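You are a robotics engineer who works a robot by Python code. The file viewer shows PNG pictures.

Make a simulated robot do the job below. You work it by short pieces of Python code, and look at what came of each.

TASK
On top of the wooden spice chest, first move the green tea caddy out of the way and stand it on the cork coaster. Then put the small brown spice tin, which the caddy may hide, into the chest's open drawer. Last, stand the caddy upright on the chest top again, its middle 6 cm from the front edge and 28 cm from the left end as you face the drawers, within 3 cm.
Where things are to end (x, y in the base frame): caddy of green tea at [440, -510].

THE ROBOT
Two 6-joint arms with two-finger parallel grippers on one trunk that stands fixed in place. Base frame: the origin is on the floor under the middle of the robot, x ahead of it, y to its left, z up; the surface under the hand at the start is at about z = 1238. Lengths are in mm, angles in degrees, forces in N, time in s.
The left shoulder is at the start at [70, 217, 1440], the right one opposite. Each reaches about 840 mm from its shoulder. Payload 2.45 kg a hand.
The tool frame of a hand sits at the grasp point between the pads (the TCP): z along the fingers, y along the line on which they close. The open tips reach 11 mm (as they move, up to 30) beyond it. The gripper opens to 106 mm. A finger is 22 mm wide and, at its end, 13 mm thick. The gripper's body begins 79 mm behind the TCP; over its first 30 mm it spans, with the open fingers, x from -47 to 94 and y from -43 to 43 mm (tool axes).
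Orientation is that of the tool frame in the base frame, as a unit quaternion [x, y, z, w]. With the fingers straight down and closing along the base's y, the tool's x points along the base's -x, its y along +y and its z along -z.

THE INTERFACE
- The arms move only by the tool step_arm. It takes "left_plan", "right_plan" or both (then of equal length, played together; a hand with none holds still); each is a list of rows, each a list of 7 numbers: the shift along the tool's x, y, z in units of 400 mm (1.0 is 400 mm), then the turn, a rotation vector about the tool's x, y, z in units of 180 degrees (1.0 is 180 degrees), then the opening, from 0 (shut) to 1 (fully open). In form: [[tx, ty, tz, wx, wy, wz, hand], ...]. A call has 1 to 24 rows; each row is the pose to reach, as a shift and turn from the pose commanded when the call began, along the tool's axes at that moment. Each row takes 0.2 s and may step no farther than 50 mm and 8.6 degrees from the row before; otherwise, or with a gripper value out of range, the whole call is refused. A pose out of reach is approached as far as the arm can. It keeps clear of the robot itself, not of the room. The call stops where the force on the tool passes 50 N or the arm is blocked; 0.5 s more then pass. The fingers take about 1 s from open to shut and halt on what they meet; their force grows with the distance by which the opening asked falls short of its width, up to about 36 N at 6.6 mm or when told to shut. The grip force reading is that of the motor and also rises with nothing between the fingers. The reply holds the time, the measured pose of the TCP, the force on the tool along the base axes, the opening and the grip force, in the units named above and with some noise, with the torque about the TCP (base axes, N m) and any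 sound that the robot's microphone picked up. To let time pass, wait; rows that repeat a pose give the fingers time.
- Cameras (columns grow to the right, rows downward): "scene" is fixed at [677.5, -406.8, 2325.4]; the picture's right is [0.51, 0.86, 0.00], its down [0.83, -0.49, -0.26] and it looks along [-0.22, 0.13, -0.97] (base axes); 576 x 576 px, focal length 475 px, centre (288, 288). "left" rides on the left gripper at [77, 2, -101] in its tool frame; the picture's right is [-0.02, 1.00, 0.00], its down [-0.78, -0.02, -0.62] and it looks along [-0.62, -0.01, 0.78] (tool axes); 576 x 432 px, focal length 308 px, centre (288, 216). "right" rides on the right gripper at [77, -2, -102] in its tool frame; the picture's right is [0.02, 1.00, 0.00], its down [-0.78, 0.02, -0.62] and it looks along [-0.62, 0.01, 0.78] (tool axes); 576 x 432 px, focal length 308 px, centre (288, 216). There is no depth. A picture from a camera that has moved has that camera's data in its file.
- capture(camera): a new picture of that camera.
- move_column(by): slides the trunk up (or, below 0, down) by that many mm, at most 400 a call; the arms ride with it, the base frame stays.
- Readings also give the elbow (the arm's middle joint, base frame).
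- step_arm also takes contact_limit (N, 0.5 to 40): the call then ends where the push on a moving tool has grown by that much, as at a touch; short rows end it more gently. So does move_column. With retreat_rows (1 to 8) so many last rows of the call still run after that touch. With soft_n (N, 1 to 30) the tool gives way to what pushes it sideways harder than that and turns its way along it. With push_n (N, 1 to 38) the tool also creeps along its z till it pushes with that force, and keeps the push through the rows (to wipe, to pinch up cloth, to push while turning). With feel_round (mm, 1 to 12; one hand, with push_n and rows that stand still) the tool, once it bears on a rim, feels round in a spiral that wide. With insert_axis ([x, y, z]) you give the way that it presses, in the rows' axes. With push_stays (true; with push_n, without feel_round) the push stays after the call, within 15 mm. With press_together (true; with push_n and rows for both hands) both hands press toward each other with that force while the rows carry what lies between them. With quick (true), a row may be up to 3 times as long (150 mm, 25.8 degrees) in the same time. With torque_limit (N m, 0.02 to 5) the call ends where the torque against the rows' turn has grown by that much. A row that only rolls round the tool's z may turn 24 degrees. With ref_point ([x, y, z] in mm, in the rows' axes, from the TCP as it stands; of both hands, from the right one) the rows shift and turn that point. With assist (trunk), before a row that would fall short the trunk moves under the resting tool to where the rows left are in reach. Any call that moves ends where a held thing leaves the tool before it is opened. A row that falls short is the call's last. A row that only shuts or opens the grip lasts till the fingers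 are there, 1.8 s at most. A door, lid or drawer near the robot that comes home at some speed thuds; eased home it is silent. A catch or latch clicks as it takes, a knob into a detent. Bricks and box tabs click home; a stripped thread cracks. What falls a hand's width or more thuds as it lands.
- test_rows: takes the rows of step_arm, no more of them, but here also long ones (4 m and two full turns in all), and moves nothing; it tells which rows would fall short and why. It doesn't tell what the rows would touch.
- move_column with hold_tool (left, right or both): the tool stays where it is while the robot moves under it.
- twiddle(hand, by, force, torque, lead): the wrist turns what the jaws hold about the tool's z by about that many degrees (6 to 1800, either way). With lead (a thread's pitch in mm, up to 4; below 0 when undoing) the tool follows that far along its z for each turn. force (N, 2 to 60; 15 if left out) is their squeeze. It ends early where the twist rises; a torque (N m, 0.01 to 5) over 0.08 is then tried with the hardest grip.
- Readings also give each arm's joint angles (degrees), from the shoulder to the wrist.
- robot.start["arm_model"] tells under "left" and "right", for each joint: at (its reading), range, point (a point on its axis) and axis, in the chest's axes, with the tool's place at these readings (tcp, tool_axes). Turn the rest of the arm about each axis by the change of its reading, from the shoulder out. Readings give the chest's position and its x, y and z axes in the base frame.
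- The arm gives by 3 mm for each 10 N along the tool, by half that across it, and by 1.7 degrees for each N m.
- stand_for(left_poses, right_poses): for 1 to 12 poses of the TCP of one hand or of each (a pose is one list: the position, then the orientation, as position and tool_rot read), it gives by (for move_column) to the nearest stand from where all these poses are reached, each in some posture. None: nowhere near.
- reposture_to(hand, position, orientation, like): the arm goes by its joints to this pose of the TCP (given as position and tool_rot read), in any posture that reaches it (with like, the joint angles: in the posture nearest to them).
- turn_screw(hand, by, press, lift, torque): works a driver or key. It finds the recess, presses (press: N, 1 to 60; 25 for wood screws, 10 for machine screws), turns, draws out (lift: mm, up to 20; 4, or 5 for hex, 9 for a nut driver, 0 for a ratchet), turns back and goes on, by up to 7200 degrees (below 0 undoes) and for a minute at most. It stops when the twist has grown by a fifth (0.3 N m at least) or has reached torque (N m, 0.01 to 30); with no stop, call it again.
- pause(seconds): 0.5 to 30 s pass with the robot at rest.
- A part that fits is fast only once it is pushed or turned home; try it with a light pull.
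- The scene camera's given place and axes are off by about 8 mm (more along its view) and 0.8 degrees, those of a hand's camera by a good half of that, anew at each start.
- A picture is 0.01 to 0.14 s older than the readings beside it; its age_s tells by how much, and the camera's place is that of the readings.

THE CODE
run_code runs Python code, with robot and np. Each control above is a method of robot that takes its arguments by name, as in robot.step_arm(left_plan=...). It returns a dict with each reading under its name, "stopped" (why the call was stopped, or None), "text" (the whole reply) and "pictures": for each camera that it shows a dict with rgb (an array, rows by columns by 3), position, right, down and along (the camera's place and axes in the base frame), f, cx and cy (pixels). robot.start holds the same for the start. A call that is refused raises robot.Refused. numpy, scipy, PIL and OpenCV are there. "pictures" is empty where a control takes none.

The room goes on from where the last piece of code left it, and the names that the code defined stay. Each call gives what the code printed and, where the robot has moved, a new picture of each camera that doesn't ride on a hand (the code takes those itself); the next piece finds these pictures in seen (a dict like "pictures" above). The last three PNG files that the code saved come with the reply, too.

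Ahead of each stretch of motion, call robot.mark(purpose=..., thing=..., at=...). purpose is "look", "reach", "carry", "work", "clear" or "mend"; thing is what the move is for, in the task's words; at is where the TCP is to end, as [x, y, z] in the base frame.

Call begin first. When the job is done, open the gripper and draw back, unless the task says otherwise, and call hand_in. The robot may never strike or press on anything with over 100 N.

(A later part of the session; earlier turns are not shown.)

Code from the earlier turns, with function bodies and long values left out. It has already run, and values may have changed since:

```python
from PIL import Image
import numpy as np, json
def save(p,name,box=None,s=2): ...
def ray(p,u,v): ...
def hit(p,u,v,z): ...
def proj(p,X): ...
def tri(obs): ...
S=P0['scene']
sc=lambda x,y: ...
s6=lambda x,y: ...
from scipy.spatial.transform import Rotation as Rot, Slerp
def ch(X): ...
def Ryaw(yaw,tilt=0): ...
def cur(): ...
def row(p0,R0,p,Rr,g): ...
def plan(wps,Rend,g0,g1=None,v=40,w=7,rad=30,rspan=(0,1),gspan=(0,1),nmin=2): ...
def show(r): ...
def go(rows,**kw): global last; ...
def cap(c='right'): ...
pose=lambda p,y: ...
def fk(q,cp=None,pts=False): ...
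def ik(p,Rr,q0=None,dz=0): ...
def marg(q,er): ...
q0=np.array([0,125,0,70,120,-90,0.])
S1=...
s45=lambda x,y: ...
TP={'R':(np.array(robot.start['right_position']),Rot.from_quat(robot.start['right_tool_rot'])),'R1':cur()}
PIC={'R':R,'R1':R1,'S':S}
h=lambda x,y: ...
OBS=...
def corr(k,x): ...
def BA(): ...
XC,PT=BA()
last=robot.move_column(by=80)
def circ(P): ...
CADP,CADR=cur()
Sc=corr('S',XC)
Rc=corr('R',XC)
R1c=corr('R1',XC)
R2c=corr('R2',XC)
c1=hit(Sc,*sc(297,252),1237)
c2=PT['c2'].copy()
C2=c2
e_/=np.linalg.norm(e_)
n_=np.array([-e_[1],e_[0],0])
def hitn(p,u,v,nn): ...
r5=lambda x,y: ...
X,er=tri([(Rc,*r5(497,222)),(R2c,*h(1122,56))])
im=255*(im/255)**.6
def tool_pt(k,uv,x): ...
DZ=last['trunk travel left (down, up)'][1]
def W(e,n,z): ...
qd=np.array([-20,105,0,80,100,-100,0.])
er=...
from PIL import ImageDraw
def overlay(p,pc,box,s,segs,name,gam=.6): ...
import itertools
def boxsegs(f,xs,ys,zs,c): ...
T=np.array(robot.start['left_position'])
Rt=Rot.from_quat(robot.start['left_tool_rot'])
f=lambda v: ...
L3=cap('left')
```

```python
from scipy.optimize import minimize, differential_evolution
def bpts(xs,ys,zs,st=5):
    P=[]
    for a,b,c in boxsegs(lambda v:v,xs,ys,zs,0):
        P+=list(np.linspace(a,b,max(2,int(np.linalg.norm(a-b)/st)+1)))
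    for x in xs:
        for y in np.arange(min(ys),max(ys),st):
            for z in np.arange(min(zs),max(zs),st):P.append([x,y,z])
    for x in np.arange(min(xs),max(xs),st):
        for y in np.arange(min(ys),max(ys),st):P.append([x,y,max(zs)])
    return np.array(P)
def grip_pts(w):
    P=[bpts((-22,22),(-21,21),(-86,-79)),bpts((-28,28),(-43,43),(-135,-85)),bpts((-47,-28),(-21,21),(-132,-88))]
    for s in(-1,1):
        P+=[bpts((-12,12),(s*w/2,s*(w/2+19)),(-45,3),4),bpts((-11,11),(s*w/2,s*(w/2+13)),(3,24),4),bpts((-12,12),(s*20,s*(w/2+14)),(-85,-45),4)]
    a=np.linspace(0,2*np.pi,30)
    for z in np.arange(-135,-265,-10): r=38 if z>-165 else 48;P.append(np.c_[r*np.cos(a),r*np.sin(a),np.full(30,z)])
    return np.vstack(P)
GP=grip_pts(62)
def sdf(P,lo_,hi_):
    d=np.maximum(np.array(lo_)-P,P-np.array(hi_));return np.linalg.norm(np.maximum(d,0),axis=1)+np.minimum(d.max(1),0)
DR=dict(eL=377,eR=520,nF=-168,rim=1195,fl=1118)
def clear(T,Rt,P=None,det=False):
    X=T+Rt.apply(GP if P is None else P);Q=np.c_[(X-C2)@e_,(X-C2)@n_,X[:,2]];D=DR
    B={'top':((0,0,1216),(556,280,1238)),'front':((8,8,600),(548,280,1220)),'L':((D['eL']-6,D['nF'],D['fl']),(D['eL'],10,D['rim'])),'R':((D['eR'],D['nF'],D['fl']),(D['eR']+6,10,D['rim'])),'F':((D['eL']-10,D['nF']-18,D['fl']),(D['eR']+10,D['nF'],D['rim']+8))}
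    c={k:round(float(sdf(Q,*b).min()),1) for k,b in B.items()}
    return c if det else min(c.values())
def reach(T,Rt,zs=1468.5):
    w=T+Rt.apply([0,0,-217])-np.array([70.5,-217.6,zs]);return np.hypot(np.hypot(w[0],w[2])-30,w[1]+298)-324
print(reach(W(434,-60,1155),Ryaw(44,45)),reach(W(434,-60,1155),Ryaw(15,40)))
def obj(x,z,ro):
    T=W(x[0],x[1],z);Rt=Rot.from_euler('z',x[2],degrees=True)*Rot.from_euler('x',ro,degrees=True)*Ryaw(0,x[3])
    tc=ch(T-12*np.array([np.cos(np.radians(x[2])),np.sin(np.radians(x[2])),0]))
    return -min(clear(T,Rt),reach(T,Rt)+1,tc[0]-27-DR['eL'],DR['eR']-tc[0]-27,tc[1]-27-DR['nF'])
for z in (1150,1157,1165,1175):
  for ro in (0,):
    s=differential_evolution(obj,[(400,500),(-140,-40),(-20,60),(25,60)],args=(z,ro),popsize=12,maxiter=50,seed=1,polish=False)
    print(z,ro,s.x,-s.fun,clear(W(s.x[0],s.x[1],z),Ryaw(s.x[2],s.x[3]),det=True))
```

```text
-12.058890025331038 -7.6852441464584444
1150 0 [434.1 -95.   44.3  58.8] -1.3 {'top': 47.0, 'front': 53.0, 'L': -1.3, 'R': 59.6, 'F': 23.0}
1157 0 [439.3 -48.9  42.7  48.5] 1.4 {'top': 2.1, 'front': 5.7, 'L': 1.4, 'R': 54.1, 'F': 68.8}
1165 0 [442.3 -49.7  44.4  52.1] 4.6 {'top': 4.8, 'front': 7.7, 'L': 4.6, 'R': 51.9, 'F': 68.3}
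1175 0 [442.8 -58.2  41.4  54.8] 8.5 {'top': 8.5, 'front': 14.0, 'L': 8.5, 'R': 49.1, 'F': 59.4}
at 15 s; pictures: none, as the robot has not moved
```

```python
YT=44.3;TT=50;u_=np.array([np.cos(np.radians(YT)),np.sin(np.radians(YT)),0])
TIN=np.array([403,-546,1238.]);TG=TIN+14*u_+[0,0,39];print(TG)
def sweep(pa,Ra,pb,Rb,q,dz,N=7):
    sl=Slerp([0,1],Rot.concatenate([Ra,Rb]))
    for t in np.linspace(0,1,N):
        p=np.array(pa)*(1-t)+t*np.array(pb);q,er=ik(p,sl(t),q,dz);print('  ',p,q,round(er,1),'wrist',ch(p+sl(t).apply([0,0,-217])))
    return q
q=sweep(CADP+[0,0,100],CADR,TG+[0,0,50],Ryaw(YT,TT),np.array(last['right_joint angles']),100)
q=sweep(TG+[0,0,50],Ryaw(YT,TT),TG,Ryaw(YT,TT),q,100,2)
q=sweep(TG+[0,0,62],Ryaw(YT,TT),W(400,-55,1265),Ryaw(YT,TT),q,162,4)
q=sweep(W(400,-55,1265),Ryaw(YT,TT),W(441,-55,1165),Ryaw(YT,TT+2),q,162,5)
print('second caddy move')
for dz in (162,110,60):
  for tilt in (0,-5,-10,-15):
    print(dz,tilt,[round(marg(*ik(np.array(p,float),Ryaw(y,tilt),q0,dz)),1) for p,y in [((567,-595,1385),-37.6),((567,-595,1310),-37.6),((441,-512,1340),-37.6),((441,-512,1302),-37.6)]])
```

```text
[ 413.  -536.2 1277. ]
   [ 567.  -595.2 1410.5] [-32.4 141.1   0.   49.9 142.9 -71.   14.5] 0.0 wrist [ 257.4  129.6 1614.1]
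   [ 541.3 -585.4 1396.6] [-35.6 142.5   0.   47.4 143.  -80.7   0.7] 0.0 wrist [ 246.2  134.8 1608.7]
   [ 515.7 -575.5 1382.7] [-37.7 143.9   0.   48.1 140.1 -88.  -11.3] 0.0 wrist [ 228.7  135.2 1594.9]
   [ 490.  -565.7 1368.8] [-38.2 145.1   0.   52.7 135.  -92.7 -21.5] 0.0 wrist [ 207.2  128.6 1572.7]
   [ 464.3 -555.9 1354.8] [-37.5 146.    0.   60.6 128.5 -95.5 -30. ] 0.0 wrist [ 184.9  113.4 1542.8]
   [ 438.7 -546.1 1340.9] [-36.2 146.7   0.   70.6 121.4 -97.1 -36.9] 0.0 wrist [ 164.8   88.6 1506.7]
   [ 413.  -536.2 1327. ] [-34.7 147.    0.   81.9 113.7 -98.1 -42.6] 0.6 wrist [ 149.7   54.2 1466.5]
   [ 413.  -536.2 1327. ] [-34.7 147.    0.   81.9 113.7 -98.1 -42.6] 0.6 wrist [ 149.7   54.2 1466.5]
   [ 413.  -536.2 1277. ] [-40.2 146.5   0.   82.9 114.  -93.1 -38.7] 0.0 wrist [ 149.7   54.2 1416.5]
   [ 413.  -536.2 1339. ] [-40.2 146.5   0.   82.9 114.  -93.1 -38.7] 0.0 wrist [ 149.7   54.2 1478.5]
   [ 367.6 -529.8 1314.3] [-33.9 138.4   0.   95.7 106.3 -93.9 -30.1] 0.0 wrist [ 177.7   17.8 1453.8]
   [ 322.1 -523.4 1289.7] [-27.4 125.8   0.  106.6  95.8 -99.7 -22.3] 0.0 wrist [ 205.7  -18.5 1429.2]
   [ 276.7 -516.9 1265. ] [ -19.1  104.2    0.   115.2   79.7 -115.   -17.8] 5.0 wrist [ 233.8  -54.9 1404.5]
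   [ 276.7 -516.9 1265. ] [ -19.1  104.2    0.   115.2   79.7 -115.   -17.8] 5.0 wrist [ 233.8  -54.9 1404.5]
   [ 269.3 -524.1 1240. ] [ -21.6  100.1    0.   114.5   74.7 -115.   -17.9] 4.9 wrist [ 242.8  -54.9 1378. ]
   [ 262.  -531.2 1215. ] [ -23.8   95.7    0.   113.6   69.4 -115.   -18.6] 3.4 wrist [ 251.9  -54.9 1351.6]
   [ 254.7 -538.4 1190. ] [ -25.6   91.     0.   112.4   63.6 -115.   -19.8] 1.0 wrist [ 260.9  -54.9 1325.1]
   [ 247.3 -545.6 1165. ] [ -26.9   85.9    0.   111.    57.4 -115.   -21.7] 2.2 wrist [ 270.   -54.9 1298.6]
second caddy move
162 0 [np.float64(-13.5), np.float64(-9.1), np.float64(26.6), np.float64(23.1)]
162 -5 [np.float64(2.0), np.float64(3.9), np.float64(19.1), np.float64(13.1)]
162 -10 [np.float64(6.4), np.float64(8.8), np.float64(-0.6), np.float64(-6.4)]
162 -15 [np.float64(8.7), np.float64(11.3), np.float64(-11.9), np.float64(-17.6)]
110 0 [np.float64(-23.1), np.float64(-11.0), np.float64(24.4), np.float64(28.1)]
110 -5 [np.float64(-8.0), np.float64(3.5), np.float64(27.6), np.float64(21.4)]
110 -10 [np.float64(3.8), np.float64(7.3), np.float64(20.6), np.float64(9.2)]
110 -15 [np.float64(6.0), np.float64(9.7), np.float64(6.6), np.float64(-8.9)]
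60 0 [np.float64(-36.5), np.float64(-17.8), np.float64(18.2), np.float64(22.9)]
60 -5 [np.float64(-21.5), np.float64(-2.6), np.float64(21.5), np.float64(27.4)]
60 -10 [np.float64(-6.4), np.float64(5.2), np.float64(25.8), np.float64(23.4)]
60 -15 [np.float64(2.9), np.float64(7.4), np.float64(25.5), np.float64(13.4)]
at 15 s; pictures: none, as the robot has not moved
```

```python
def grip_pts(w):
    P=[bpts((-22,22),(-21,21),(-86,-79)),bpts((-28,28),(-43,43),(-135,-85)),bpts((-47,-28),(-21,21),(-132,-88))]
    for s in(-1,1):
        P+=[bpts((-12,12),(s*w/2,s*(w/2+19)),(-42,5),4),bpts((-11,11),(s*w/2,s*(w/2+13)),(5,28),4),bpts((-12,12),(s*20,s*(w/2+14)),(-85,-42),4)]
    a=np.linspace(0,2*np.pi,30)
    for z in np.arange(-135,-265,-10): r=38 if z>-165 else 48;P.append(np.c_[r*np.cos(a),r*np.sin(a),np.full(30,z)])
    return np.vstack(P)
GP=grip_pts(62)
a=np.linspace(0,2*np.pi,24);TPt=Ryaw(YT,TT).inv().apply(np.vstack([np.c_[27*np.cos(a),27*np.sin(a),np.full(24,z)] for z in (0,14,28)])+TIN-TG)
GPT=np.vstack([grip_pts(54),TPt])
qs=np.array([-40,115,0,108,85,-95,-15.])
for z,es in [(1290,(380,400)),(1250,(390,405,420)),(1220,(405,420,435)),(1195,(415,425,440)),(1175,(430,440)),(1165,(436,442))]:
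  for e in es:
    for yaw,tilt in [(44,50),(44,55),(36,50),(36,55)]:
        T=W(e,-55,z);q,er=ik(T,Ryaw(yaw,tilt),qs,162)
        print(z,e,yaw,tilt,q,round(er,1),'reach %.0f'%reach(T,Ryaw(yaw,tilt)),'clr',clear(T,Ryaw(yaw,tilt),GPT))
```

```text
1290 380 44 50 [ -19.5  114.4    0.   115.3   89.2 -110.1  -16.8] 0.0 reach 14 clr 29.7
1290 380 44 55 [ -26.3  123.4    0.   114.    94.  -105.7  -15.4] 0.0 reach 26 clr 30.9
1290 380 36 50 [ -22.8  118.7    0.   110.3   96.9 -107.4  -13.6] 0.0 reach 21 clr 31.0
1290 380 36 55 [ -29.1  125.8    0.   108.6  100.8 -104.8  -13.4] 0.0 reach 34 clr 32.3
1290 400 44 50 [ -17.5  108.4    0.   114.6   84.1 -115.   -18.5] 11.0 reach -5 clr 29.7
1290 400 44 55 [ -20.9  111.6    0.   115.    84.7 -115.   -17.1] 2.6 reach 8 clr 30.9
1290 400 36 50 [ -18.3  109.3    0.   110.6   89.3 -115.   -14.8] 5.4 reach 3 clr 31.0
1290 400 36 55 [ -23.5  114.9    0.   110.1   92.  -113.   -13.9] 0.0 reach 16 clr 32.3
1250 390 44 50 [ -25.1  111.7    0.   114.6   85.1 -106.6  -15. ] 0.0 reach 11 clr 9.0
1250 390 44 55 [ -32.6  122.     0.   113.    91.1 -101.2  -13.1] 0.0 reach 25 clr 9.0
1250 390 36 50 [ -28.5  116.6    0.   109.6   93.7 -103.2  -12. ] 0.0 reach 19 clr 8.7
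1250 390 36 55 [ -35.2  124.7    0.   107.6   98.6 -100.   -11.6] 0.0 reach 33 clr 8.8
1250 405 44 50 [ -20.4  101.6    0.   114.7   77.  -115.   -17.7] 4.6 reach -3 clr 9.0
1250 405 44 55 [ -27.9  111.9    0.   114.    83.2 -109.   -14.6] 0.0 reach 11 clr 9.0
1250 405 36 50 [ -22.3  105.1    0.   110.5   84.5 -112.6  -13.5] 0.0 reach 6 clr 8.7
1250 405 36 55 [ -31.4  117.     0.   108.6   92.3 -105.5  -12. ] 0.0 reach 20 clr 8.8
1250 420 44 50 [ -21.3  101.3    0.   113.3   76.  -115.   -18.7] 15.9 reach -16 clr 9.0
1250 420 44 55 [ -24.7  104.4    0.   113.8   76.8 -115.   -17. ] 5.8 reach -2 clr 9.0
1250 420 36 50 [ -21.5  102.1    0.   109.4   81.3 -115.   -15.1] 9.3 reach -7 clr 8.7
1250 420 36 55 [ -25.7  106.4    0.   109.6   83.4 -114.   -13.6] 0.0 reach 7 clr 8.8
1220 405 44 50 [ -27.2  105.3    0.   113.9   78.4 -107.4  -15.2] 0.0 reach 5 clr 8.8
1220 405 44 55 [-36.4 118.4   0.  112.1  86.7 -99.6 -12.1] 0.0 reach 20 clr 8.8
1220 405 36 50 [ -31.5  112.3    0.   108.8   88.8 -102.1  -11.5] 0.0 reach 13 clr 3.7
1220 405 36 55 [-39.1 121.8   0.  106.7  95.1 -97.6 -10.6] 0.0 reach 28 clr 3.5
1220 420 44 50 [ -22.9   96.     0.   113.4   70.4 -115.   -18.7] 6.8 reach -8 clr 8.8
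1220 420 44 55 [ -31.   107.3    0.   113.    77.8 -108.2  -14.5] 0.0 reach 7 clr 8.8
1220 420 36 50 [ -22.8   97.     0.   109.6   76.2 -114.8  -14.7] 0.0 reach 1 clr 3.7
1220 420 36 55 [ -35.1  113.9    0.   107.6   88.4 -103.3  -11.4] 0.0 reach 16 clr 3.5
1220 435 44 50 [ -23.7   95.5    0.   111.9   69.4 -115.   -19.8] 17.5 reach -21 clr 8.8
1220 435 44 55 [ -27.1   98.6    0.   112.6   70.2 -115.   -17.8] 6.0 reach -6 clr 8.8
1220 435 36 50 [ -23.4   96.3    0.   108.1   74.9 -115.   -16.1] 10.3 reach -12 clr 3.7
1220 435 36 55 [ -28.4  101.8    0.   108.4   78.1 -112.9  -14. ] 0.0 reach 3 clr 3.5
1195 415 44 50 [ -31.5  104.8    0.   112.6   76.5 -103.8  -14.5] 0.0 reach 5 clr 8.8
1195 415 44 55 [-41.  118.3   0.  110.7  85.3 -96.  -11. ] 0.0 reach 21 clr 8.8
1195 415 36 50 [-35.8 111.9   0.  107.6  87.3 -98.4 -11. ] 0.0 reach 13 clr -0.7
1195 415 36 55 [-43.6 121.6   0.  105.3  93.9 -93.9 -10. ] 0.0 reach 29 clr -2.8
1195 425 44 50 [ -24.2   91.2    0.   112.7   65.1 -115.   -19.6] 2.3 reach -3 clr 8.8
1195 425 44 55 [ -38.   111.9    0.   111.2   80.1 -100.6  -12.3] 0.0 reach 12 clr 8.8
1195 425 36 50 [ -31.4  104.     0.   108.1   80.8 -104.7  -12.5] 0.0 reach 5 clr -0.7
1195 425 36 55 [-41.3 116.9   0.  105.9  89.8 -97.2 -10.4] 0.0 reach 21 clr -2.8
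1195 440 44 50 [ -24.9   90.7    0.   111.2   64.  -115.   -20.8] 12.6 reach -16 clr 8.8
1195 440 44 55 [ -28.4   94.1    0.   112.    65.1 -114.8  -18.5] 0.0 reach -0 clr 8.8
1195 440 36 50 [ -24.3   91.6    0.   107.5   69.7 -115.   -16.9] 5.3 reach -7 clr -0.7
1195 440 36 55 [ -36.4  107.8    0.   106.6   82.1 -103.9  -12.1] 0.0 reach 9 clr -2.8
1175 430 44 50 [ -30.9   96.9    0.   111.6   68.9 -106.8  -16.7] 0.0 reach 1 clr 6.6
1175 430 44 55 [-43.3 115.1   0.  109.6  81.6 -95.1 -10.9] 0.0 reach 17 clr 1.9
1175 430 36 50 [-37.4 108.    0.  106.6  83.1 -98.1 -11.4] 0.0 reach 9 clr -4.0
1175 430 36 55 [-46.1 119.1   0.  104.2  90.9 -92.4  -9.8] 0.0 reach 25 clr -5.9
1175 440 44 50 [ -27.4   90.     0.   110.9   62.6 -112.3  -20.1] 5.6 reach -7 clr 10.1
1175 440 44 55 [ -40.   108.3    0.   110.1   76.  -100.   -12.7] 0.0 reach 9 clr 7.6
1175 440 36 50 [ -31.4   98.     0.   107.    74.6 -106.2  -14. ] 0.0 reach 1 clr -4.0
1175 440 36 55 [-43.7 114.3   0.  104.7  86.8 -95.7 -10.5] 0.0 reach 17 clr -5.9
1165 436 44 50 [ -32.1   95.9    0.   110.9   67.3 -105.9  -16.9] 0.0 reach 0 clr 2.9
1165 436 44 55 [-45.1 114.8   0.  108.9  80.8 -93.7 -10.7] 0.0 reach 17 clr -1.4
1165 436 36 50 [-39.1 107.6   0.  105.9  82.2 -96.7 -11.4] 0.0 reach 9 clr -5.1
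1165 436 36 55 [-47.9 118.9   0.  103.5  90.3 -91.   -9.7] 0.0 reach 25 clr -5.5
1165 442 44 50 [ -28.9   90.     0.   110.5   62.1 -110.6  -19.7] 3.1 reach -4 clr 5.3
1165 442 44 55 [-43.3 111.1   0.  109.1  77.7 -96.3 -11.6] 0.0 reach 12 clr 1.4
1165 442 36 50 [ -36.1  102.5    0.   106.1   78.  -100.7  -12.7] 0.0 reach 4 clr -5.1
1165 442 36 55 [-46.6 116.1   0.  103.8  87.9 -92.8 -10.1] 0.0 reach 21 clr -5.5
at 15 s; pictures: none, as the robot has not moved
```

```python
TT=54;TG=TIN+16*u_+[0,0,38];PRE=TG+20*u_+[0,0,35]
print(ik(PRE,Ryaw(YT,TT),qs,162),ik(TG,Ryaw(YT,TT),qs,162))
robot.mark(purpose='clear',thing='green tea caddy',at=[567,-595,1375])
go([[0,0,0,0,0,0,.93]])
last=robot.move_column(by=65);show(last)
robot.mark(purpose='reach',thing='small brown spice tin',at=[round(float(v)) for v in TG])
last=robot.move_column(by=last['trunk travel left (down, up)'][1],hold_tool='right');show(last);print(last['trunk travel left (down, up)'])
rows=plan([(490,-555,1372),PRE],Ryaw(YT,TT),.93,.82,w=8,rad=40)
t=robot.test_rows(right_plan=rows)['text'];print(len(rows),t)
if 'every row' in t and not last['stopped']:
    go(rows)
    R4=cap();save(R4,'r.png');S4=cap('scene');save(S4,'s.png',(80,220,320,460),4.5)
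```

```text
(array([-43.9, 147. ,   0. ,  83.9, 113.3, -90.9, -35.8]), np.float64(26.458456585102727)) (array([-49.4, 147. ,   0. ,  82.4, 113.2, -88. , -34.1]), np.float64(10.985051339005715))
stopped None | t 15.7
   position [567.0, -595.1, 1310.4]
   contact_force [0.0, -1.4, 0.7]
   ft_torque [-0.02, 0.02, 0.01]
   width 98.4
   grasp_force 0.0
   joint angles [-31.7, 141.0, 0.0, 50.7, 142.5, -71.0, 14.9]
   elbow [216.5, -405.4, 1488.1]
   ypr [-37.6 -20.1  -0.1]
stopped None | t 17.1
   position [568.5, -593.9, 1373.8]
   contact_force [-0.1, -0.7, 0.1]
   ft_torque [-0.02, 0.01, 0.02]
   width 98.4
   grasp_force 0.0
   joint angles [-31.5, 140.9, 0.0, 51.0, 142.3, -71.0, 15.1]
   elbow [218.1, -402.7, 1551.9]
   ypr [-37.6 -20.1  -0.1]
stopped None | t 19.2
   position [568.8, -594.2, 1373.5]
   contact_force [-1.0, -0.3, 0.1]
   ft_torque [0.01, 0.01, 0.0]
   width 98.4
   grasp_force 0.0
   joint angles [-32.8, 135.1, 0.0, 63.6, 134.9, -58.3, 21.8]
   elbow [209.1, -428.0, 1630.5]
   ypr [-37.6 -20.1  -0.1]
[-940.0, 0.0]
15 right hand would fall short: row 11, 12, 13, 14, 15 (row 11: joint 2 at its end (1 is at the shoulder); short by 13.0 mm and 8.0 degrees; no clear posture reaches the last pose from here; it does with the tool turned by [10.0, -11.0, 0.0] degrees about the base axes; with assist the robot looks for a place from which the rows are in reach)
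at 19 s; pictures: scene
```

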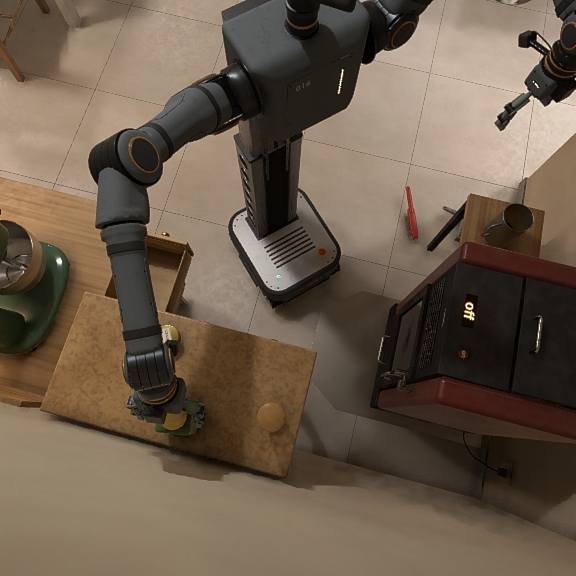

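```python
def cyl(P,c,r,z): 
    d=np.c_[np.hypot(P[:,0]-c[0],P[:,1]-c[1])-r,P[:,2]-z];return (np.linalg.norm(np.maximum(d,0),axis=1)).min()
GO=grip_pts(87)
for tt in (50,53):
  for yaw in (44,35,25,15,5):
    uu=np.array([np.cos(np.radians(yaw)),np.sin(np.radians(yaw)),0]);T=TIN+16*uu+[0,0,38];X=T+Ryaw(yaw,tt).apply(GO)
    print(tt,yaw,ik(T,Ryaw(yaw,tt),qs),ik(T+[0,0,35],Ryaw(yaw,tt),qs)[1].round(1),'caddy %.0f hour %.0f'%(cyl(X,(568,-594),48,1347),cyl(X,(672,-431),30,1360)))
```

```text
50 44 (array([-48.4, 147. ,   0. ,  81.9, 115.2, -86.8, -35. ]), np.float64(0.36799612211740934)) 0.0 caddy 44 hour 72
50 35 (array([-52.4, 147. ,   0. ,  73.9, 121.6, -90.9, -34.5]), np.float64(2.887667985889852)) 1.1 caddy 31 hour 55
50 25 (array([-57.6, 147. ,   0. ,  64. , 128.6, -96.2, -33.7]), np.float64(2.937358769657873)) 1.1 caddy 21 hour 46
50 15 (array([ -64.1,  147. ,    0. ,   52.3,  135.7, -102.5,  -32.9]), np.float64(0.3018928815209964)) 0.0 caddy 0 hour 50
50 5 (array([ -66. ,  145.2,    0. ,   47.1,  140.7, -106.7,  -28.7]), np.float64(10.068345874709511)) 0.8 caddy 0 hour 67
53 44 (array([-49.1, 147. ,   0. ,  82.1, 113.8, -88. , -34.4]), np.float64(7.357069279879929)) 5.2 caddy 43 hour 63
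53 35 (array([-53.1, 147. ,   0. ,  73.9, 120.3, -92.2, -34.1]), np.float64(9.968689783785223)) 7.8 caddy 30 hour 44
53 25 (array([-58.5, 147. ,   0. ,  63.7, 127.5, -97.6, -33.7]), np.float64(10.026211416354727)) 7.8 caddy 20 hour 34
53 15 (array([ -65.2,  147. ,    0. ,   51.7,  134.8, -104. ,  -33.3]), np.float64(7.320627631880354)) 5.0 caddy 0 hour 38
53 5 (array([ -66. ,  145.5,    0. ,   48.1,  139.6, -108. ,  -28.4]), np.float64(17.4958908910565)) 7.7 caddy 0 hour 56
at 19 s; pictures: none, as the robot has not moved
```

```python
for tt in (50,52,54):
  for yaw in (50,55,60,65,70,80):
    uu=np.array([np.cos(np.radians(yaw)),np.sin(np.radians(yaw)),0]);T=TIN+15*uu+[0,0,38]
    a=ik(T,Ryaw(yaw,tt),qs);b=ik(T+[0,0,35],Ryaw(yaw,tt),qs)
    print(tt,yaw,a[0],round(a[1],1),b[0],round(b[1],1))
```

```text
50 50 [-45.4 146.2   0.   87.4 110.2 -84.4 -35.2] 0.0 [-40.5 145.7   0.   88.1 109.8 -88.2 -37.4] 0.0
50 55 [-43.  145.2   0.   91.8 105.8 -82.7 -35.3] 0.0 [-37.9 144.7   0.   92.5 105.7 -86.5 -37.8] 0.0
50 60 [-40.6 143.9   0.   96.1 101.1 -81.4 -35.4] 0.0 [-35.4 143.4   0.   96.8 101.2 -85.2 -38.3] 0.0
50 65 [-38.2 142.2   0.  100.3  96.  -80.5 -35.7] 0.0 [-32.7 141.5   0.  101.   96.4 -84.3 -38.9] 0.0
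50 70 [-35.6 139.8   0.  104.4  90.6 -80.2 -36.1] 0.0 [-30.  139.1   0.  105.   91.2 -84.  -39.7] 0.0
50 80 [-30.  132.5   0.  112.   78.1 -81.9 -38.6] 0.0 [-23.8 131.3   0.  112.7  79.3 -85.9 -42.9] 0.0
52 50 [-46.6 147.    0.   87.  109.9 -85.2 -34.8] 1.1 [-41.8 146.8   0.   87.6 109.7 -88.9 -37.1] 0.0
52 55 [-44.4 146.4   0.   91.3 105.8 -83.4 -34.7] 0.0 [-39.2 145.9   0.   92.2 105.5 -87.1 -37.3] 0.0
52 60 [-42.  145.2   0.   95.8 101.1 -82.  -34.7] 0.0 [-36.7 144.6   0.   96.6 101.1 -85.7 -37.6] 0.0
52 65 [-39.5 143.6   0.  100.1  96.  -81.  -34.7] 0.0 [-34.  142.8   0.  100.9  96.3 -84.8 -38. ] 0.0
52 70 [-37.  141.3   0.  104.2  90.5 -80.6 -35. ] 0.0 [-31.3 140.5   0.  105.   91.  -84.4 -38.6] 0.0
52 80 [-31.6 134.3   0.  112.1  78.  -82.  -37. ] 0.0 [-25.3 133.    0.  112.9  78.9 -85.9 -41.4] 0.0
54 50 [-47.1 147.    0.   87.2 108.9 -86.1 -34.2] 5.6 [-42.5 147.    0.   87.7 108.8 -89.7 -36.5] 3.2
54 55 [-45.3 147.    0.   91.2 105.2 -84.2 -34.1] 2.2 [-40.6 146.9   0.   91.8 105.3 -87.8 -36.8] 0.0
54 60 [-43.3 146.4   0.   95.4 101.  -82.7 -34. ] 0.0 [-38.  145.8   0.   96.3 100.9 -86.3 -36.9] 0.0
54 65 [-40.9 144.9   0.   99.8  95.9 -81.6 -33.9] 0.0 [-35.4 144.1   0.  100.7  96.1 -85.3 -37.1] 0.0
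54 70 [-38.4 142.8   0.  104.   90.4 -81.1 -33.9] 0.0 [-32.7 141.9   0.  105.   90.8 -84.8 -37.5] 0.0
54 80 [-33.1 136.1   0.  112.1  77.8 -82.2 -35.4] 0.0 [-26.8 134.6   0.  113.   78.7 -86.1 -39.8] 0.0
at 19 s; pictures: none, as the robot has not moved
```

```python
YG=68;TT=53;ug=np.array([np.cos(np.radians(YG)),np.sin(np.radians(YG)),0]);TG=TIN+15*ug+[0,0,38];PRE=TG+6*ug+[0,0,32]
rows=plan([(480,-565,1372),PRE],Ryaw(YG,TT),.93,.82,w=8,rad=40)
t=robot.test_rows(right_plan=rows)['text'];print(len(rows),t)
p0,R0=cur();GO=grip_pts(98)
cl=[]
for r in rows:
    T=p0+R0.apply(np.array(r[:3])*400);Rt=R0*Rot.from_rotvec(np.array(r[3:6])*np.pi);X=T+Rt.apply(GO[GO[:,2]<19]);cl.append((round(cyl(X,(568,-594),40,1347)),round(cyl(X,(672,-431),30,1360))))
print(cl)
if 'every row' in t and min(min(c) for c in cl)>8:
    robot.mark(purpose='reach',thing='small brown spice tin',at=[round(float(v)) for v in TG])
    go(rows)
    R4=cap();save(R4,'r.png');S4=cap('scene');save(S4,'s.png',(80,220,320,460),4.5)
```

```text
17 every row is in reach
[(9, 97), (8, 99), (6, 104), (12, 112), (23, 122), (31, 134), (32, 145), (34, 141), (36, 140), (35, 141), (31, 138), (30, 131), (32, 129), (40, 131), (50, 133), (59, 138), (63, 141)]
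at 19 s; pictures: scene
```

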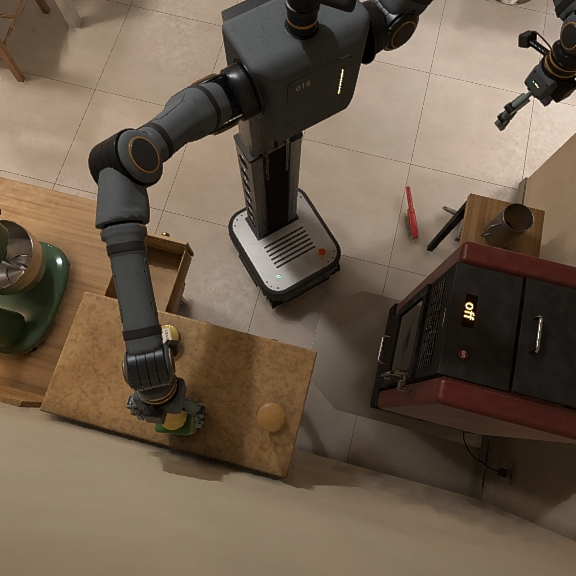

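```python
rows=plan([(490,-560,1385),PRE],Ryaw(YG,TT),.93,.82,w=8,rad=40)
t=robot.test_rows(right_plan=rows)['text'];print(len(rows),t)
if 'every row' in t:
    robot.mark(purpose='reach',thing='small brown spice tin',at=[round(float(v)) for v in TG])
    go(rows)
    R4=cap();save(R4,'r.png');S4=cap('scene');save(S4,'s.png',(80,220,320,460),4.5)
```

```text
17 every row is in reach
stopped None | t 23.9
   position [410.3, -524.0, 1309.3]
   contact_force [-0.4, -0.2, -0.6]
   ft_torque [0.02, 0.02, -0.01]
   width 86.2
   grasp_force 0.1
   joint angles [-33.5, 143.7, 0.0, 103.7, 94.8, -84.1, -36.9]
   elbow [224.1, -390.9, 1650.9]
   ypr [67.5 52.8  0. ]
at 24 s; pictures: scene, r.png, s.png
```

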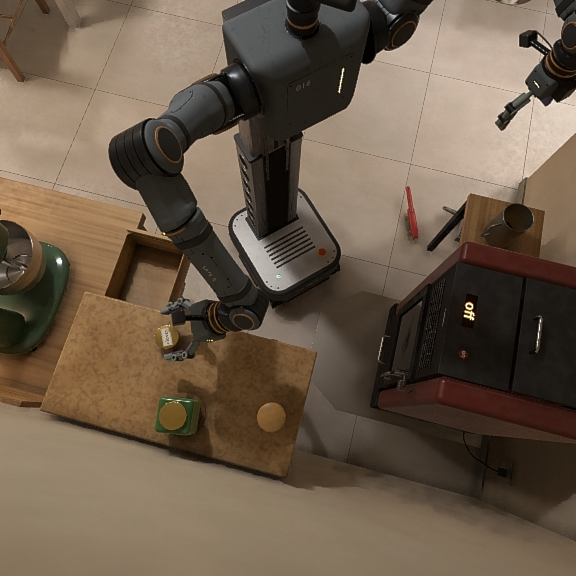

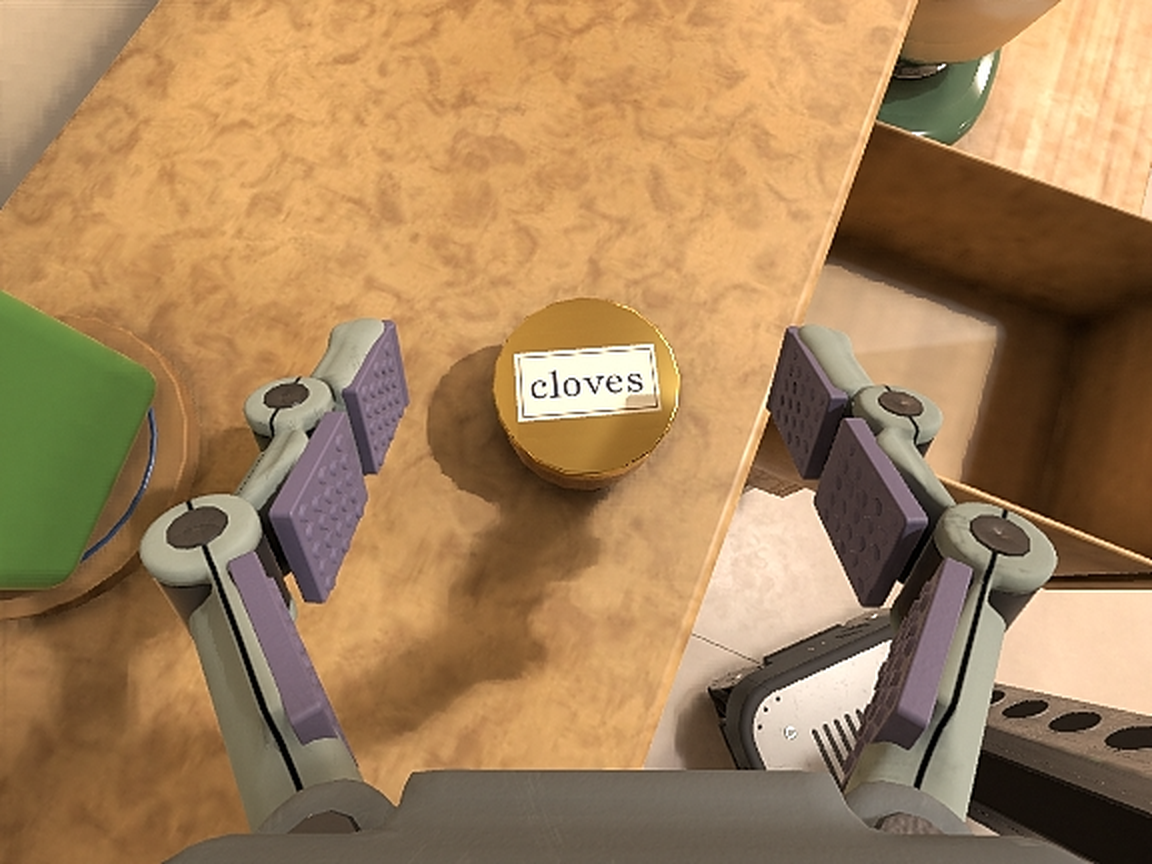

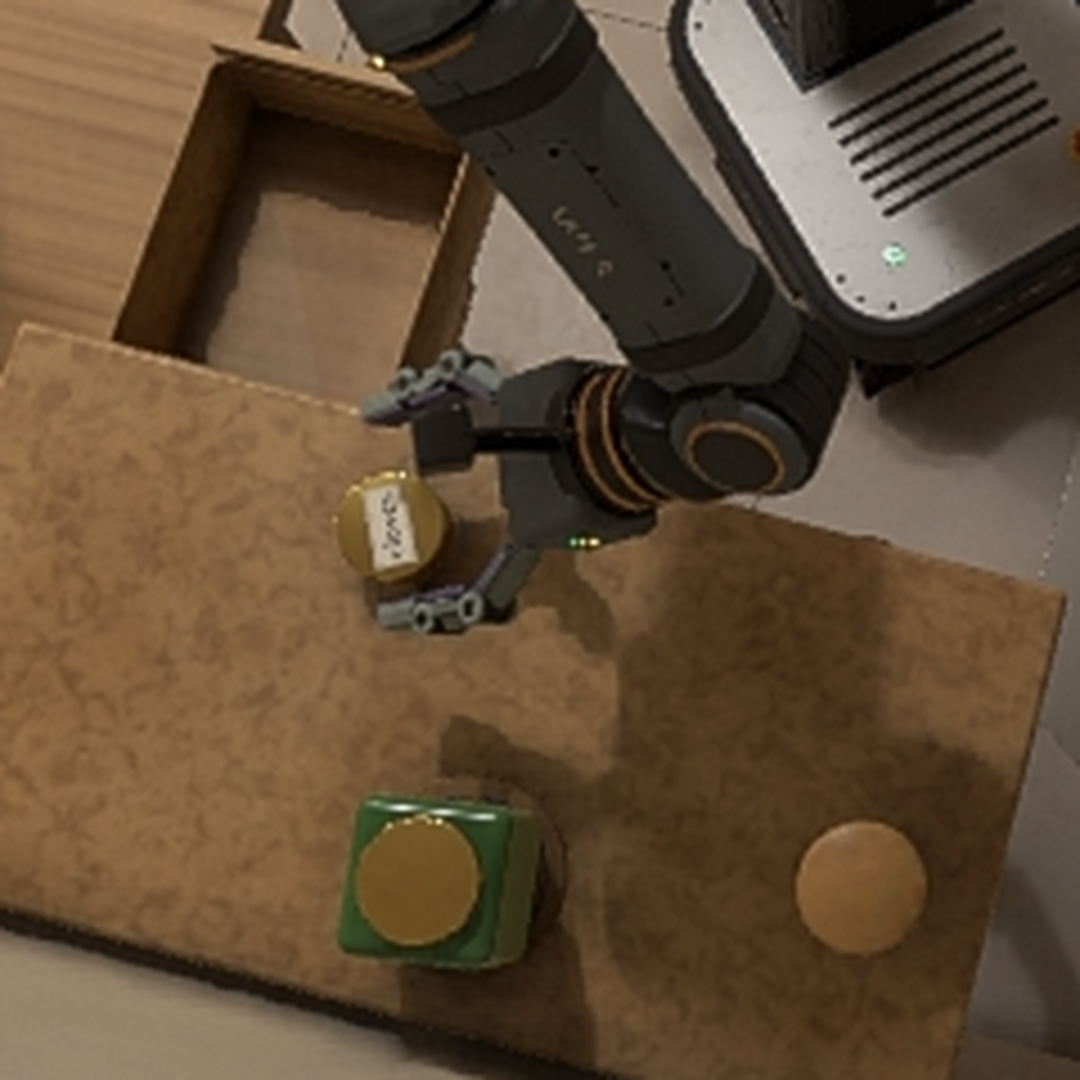

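```python
TP['R4']=cur();PIC['R4']=R4
for n,xy in dict(lab1=(655,342),lab2=(662,411),lab3=(518,423),lab4=(512,352),tin=(587,385)).items(): OBS[n].append(('R4',h(*xy)))
OBS['hour']=OBS['hour'][:2]
s10=lambda x,y:(95+x/10,215+y/10)
OBS['dfl']=[('S',s10(420,285)),('R4',h(1085,322))]
XC,PT=BA()
R4c=corr('R4',XC);Sc=corr('S',XC)
zt=np.mean([PT['lab%d'%i][2] for i in (1,2,3,4)])
print(zt,circ([hit(R4c,*h(*xy),zt) for xy in [(494,385),(587,297),(680,385),(522,322),(652,322),(587,475)]]))
def plane(p,a,b):
    o,d1=ray(p,*a);o,d2=ray(p,*b);n=np.cross(d1,d2);return o,n/np.linalg.norm(n)
def line_x(p,uv,pl):
    o,d=ray(p,*uv);return o+d*((pl[0]-o)@pl[1])/(d@pl[1])
plR=plane(Sc,s10(320,200),s10(112,765));plL=plane(Sc,s10(900,355),s10(705,960))
print('R rim',[ch(line_x(R4c,h(*xy),plR)) for xy in [(878,121),(1150,218)]])
print('L rim',[ch(line_x(R4c,h(*xy),plL)) for xy in [(945,481),(1150,560)]])
print('floor corner',ch(PT['dfl']))
print('front edge',[ch(hit(R4c,*h(*xy),1238)) for xy in [(912,0),(745,470),(683,640)]],[ch(hit(R4c,*h(*xy),1220)) for xy in [(917,0),(751,470),(690,640)]])
overlay(R4,R4c,(376,30,576,330),4,[],'r.png')
```

```text
cost 34.61263529542681 [ -2.2   3.5 -13.6   0.1  -0.3  -0.6   1.7  -0.8   0.8   0.4  -0.4   0.8]
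tin [ 400.7 -546.5 1264.5]
hour [ 668.5 -432.9 1360.3]
c2 [ 598.4 -278.  1236.9]
c3 [ 790.3 -473.7 1239.2]
c4 [ 393.1 -859.7 1237.8]
lid [ 339.1 -646.8 1339.2]
coaster [ 566.  -596.2 1242.7]
lab1 [ 379.  -549.7 1268.3]
lab2 [ 385.2 -531.1 1266.9]
lab3 [ 424.1 -543.5 1266.9]
lab4 [ 417.7 -562.6 1267.9]
dfl [  88.2 -523.8 1095.6]
1267.5074224519337 (array([ 401.3, -546.4]), np.float64(26.375758518114587))
R rim [array([ 532.3,  -11.1, 1186.4]), array([ 532. , -139. , 1186.7])]
L rim [array([ 379. ,  -88.8, 1182.3]), array([ 375.2, -160.4, 1196.9])]
floor corner [ 539.6 -181.7 1095.6]
front edge [array([ 539.3,    2.7, 1238. ]), array([ 334.2,   -1.6, 1238. ]), array([ 277.7,   -2.3, 1238. ])] [array([ 564.2,   -2.2, 1220. ]), array([ 340.2,   -6.8, 1220. ]), array([ 278.5,   -7.8, 1220. ])]
at 24 s; pictures: r.png
```

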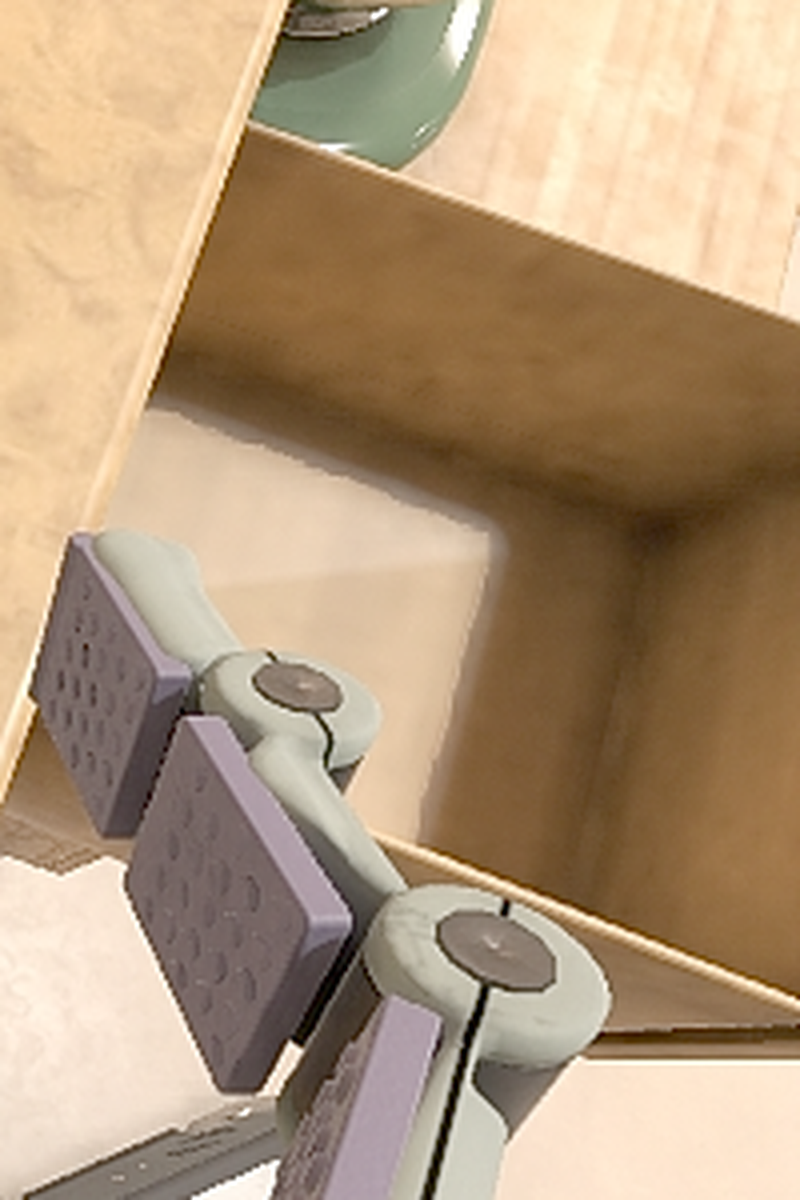

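```python
TIN=np.array([401.5,-546.4,1238.]);TG=TIN+14.5*ug+[0,0,40]
robot.mark(purpose='reach',thing='small brown spice tin',at=[round(float(v)) for v in TG])
rows=plan([TG],Ryaw(YG,TT),.82,.66,nmin=4);GT=42/106
rows+=[rows[-1][:6]+[GT]]
go(rows);print(TG)
R5=cap();save(R5,'r.png');TP['R5']=cur();PIC['R5']=R5
```

```text
stopped None | t 25.7
   position [407.4, -533.5, 1276.4]
   contact_force [0.0, 0.8, 0.3]
   ft_torque [-0.01, 0.0, -0.01]
   width 53.1
   grasp_force 34.6
   joint angles [-37.6, 141.7, 0.0, 103.3, 91.4, -81.8, -34.6]
   elbow [234.8, -399.5, 1634.2]
   ypr [68.6 53.   0.4]
[ 406.9 -533.  1278. ]
at 26 s; pictures: scene, r.png
```

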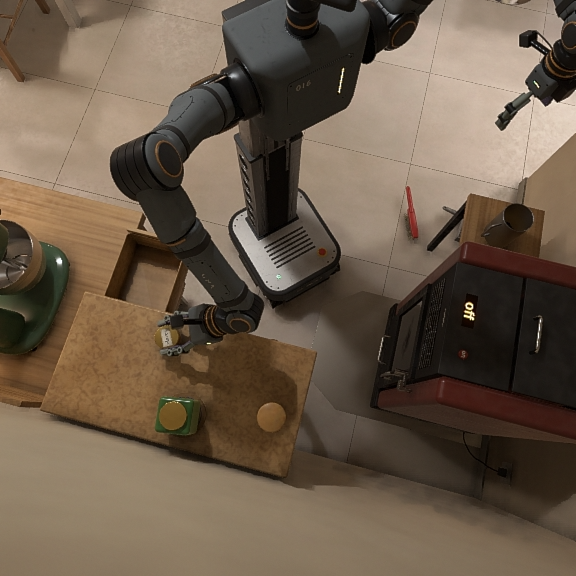

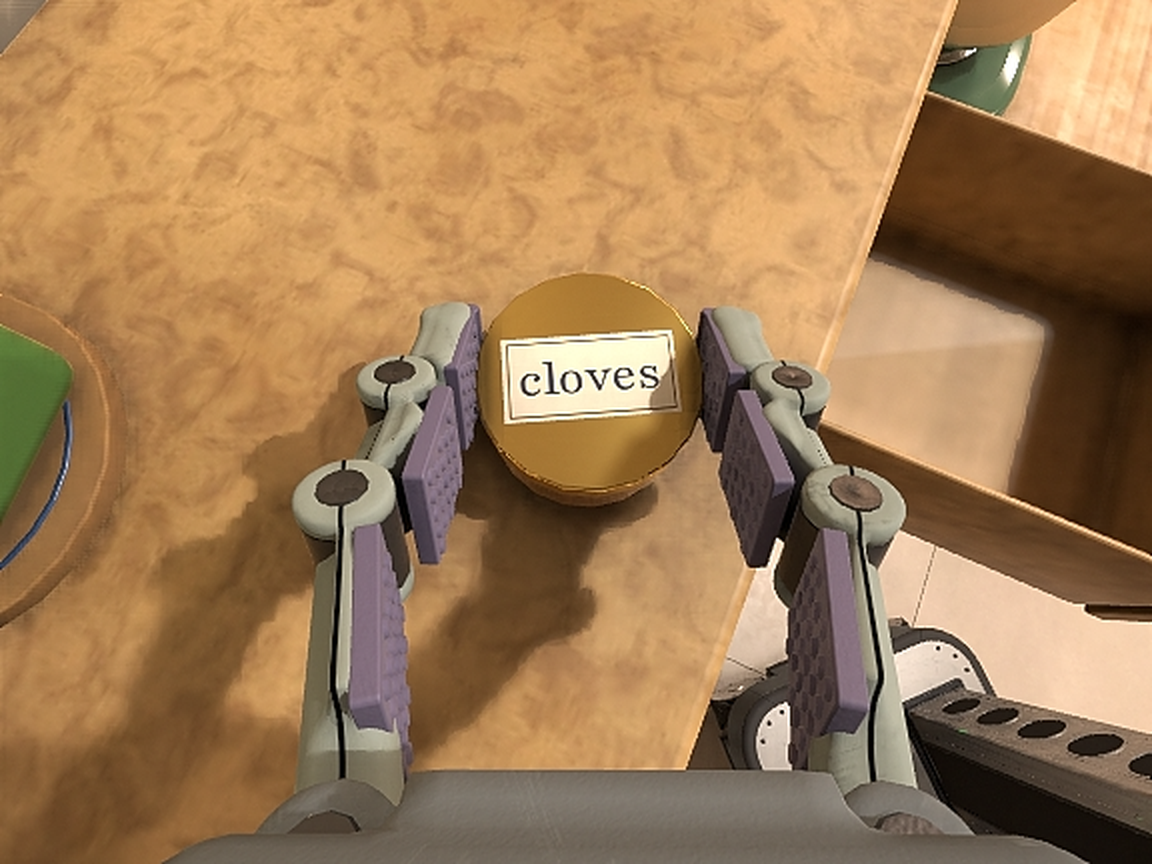

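```python
T5,Rt5=cur()
a=np.linspace(0,2*np.pi,24);TPt=Rt5.inv().apply(np.vstack([np.c_[27*np.cos(a),27*np.sin(a),np.full(24,z)] for z in (0,14,29)])+TIN-T5)
GPT=np.vstack([grip_pts(54),TPt])
def rows_clear(rows,P):
    p0,R0=cur();return [clear(p0+R0.apply(np.array(r[:3])*400),R0*Rot.from_rotvec(np.array(r[3:6])*np.pi),P) for r in rows]
rows=plan([T5+[0,0,24],W(378,-58,1298),W(394,-58,1250)],Ryaw(YT,54),GT,v=30,rad=18,rspan=(.12,.75))
t=robot.test_rows(right_plan=rows)['text'];print(len(rows),t,rows_clear(rows,GPT))
if 'every row' in t:
    robot.mark(purpose='carry',thing='small brown spice tin',at=[round(float(v)) for v in W(438,-55,1158)])
    go(rows)
    R6=cap();save(R6,'r.png');TP['R6']=cur();PIC['R6']=R6;print(ch(cur()[0]))
    S6=cap('scene');overlay(S6,Sc,(90,210,250,370),6,[],'s.png')
```

```text
8 every row is in reach [11.6, 23.6, 23.0, 22.5, 26.7, 26.6, 15.8, 12.0]
stopped None | t 28.0
   position [278.4, -510.8, 1251.2]
   contact_force [-0.3, 0.3, -0.8]
   ft_torque [0.02, -0.03, 0.05]
   width 53.1
   grasp_force 34.2
   joint angles [-27.4, 113.8, 0.0, 115.2, 85.2, -107.7, -13.7]
   elbow [151.2, -491.0, 1559.7]
   ypr [44.3 54.1 -0.1]
[ 394.5  -58.2 1251.2]
at 28 s; pictures: scene, r.png, s.png
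```

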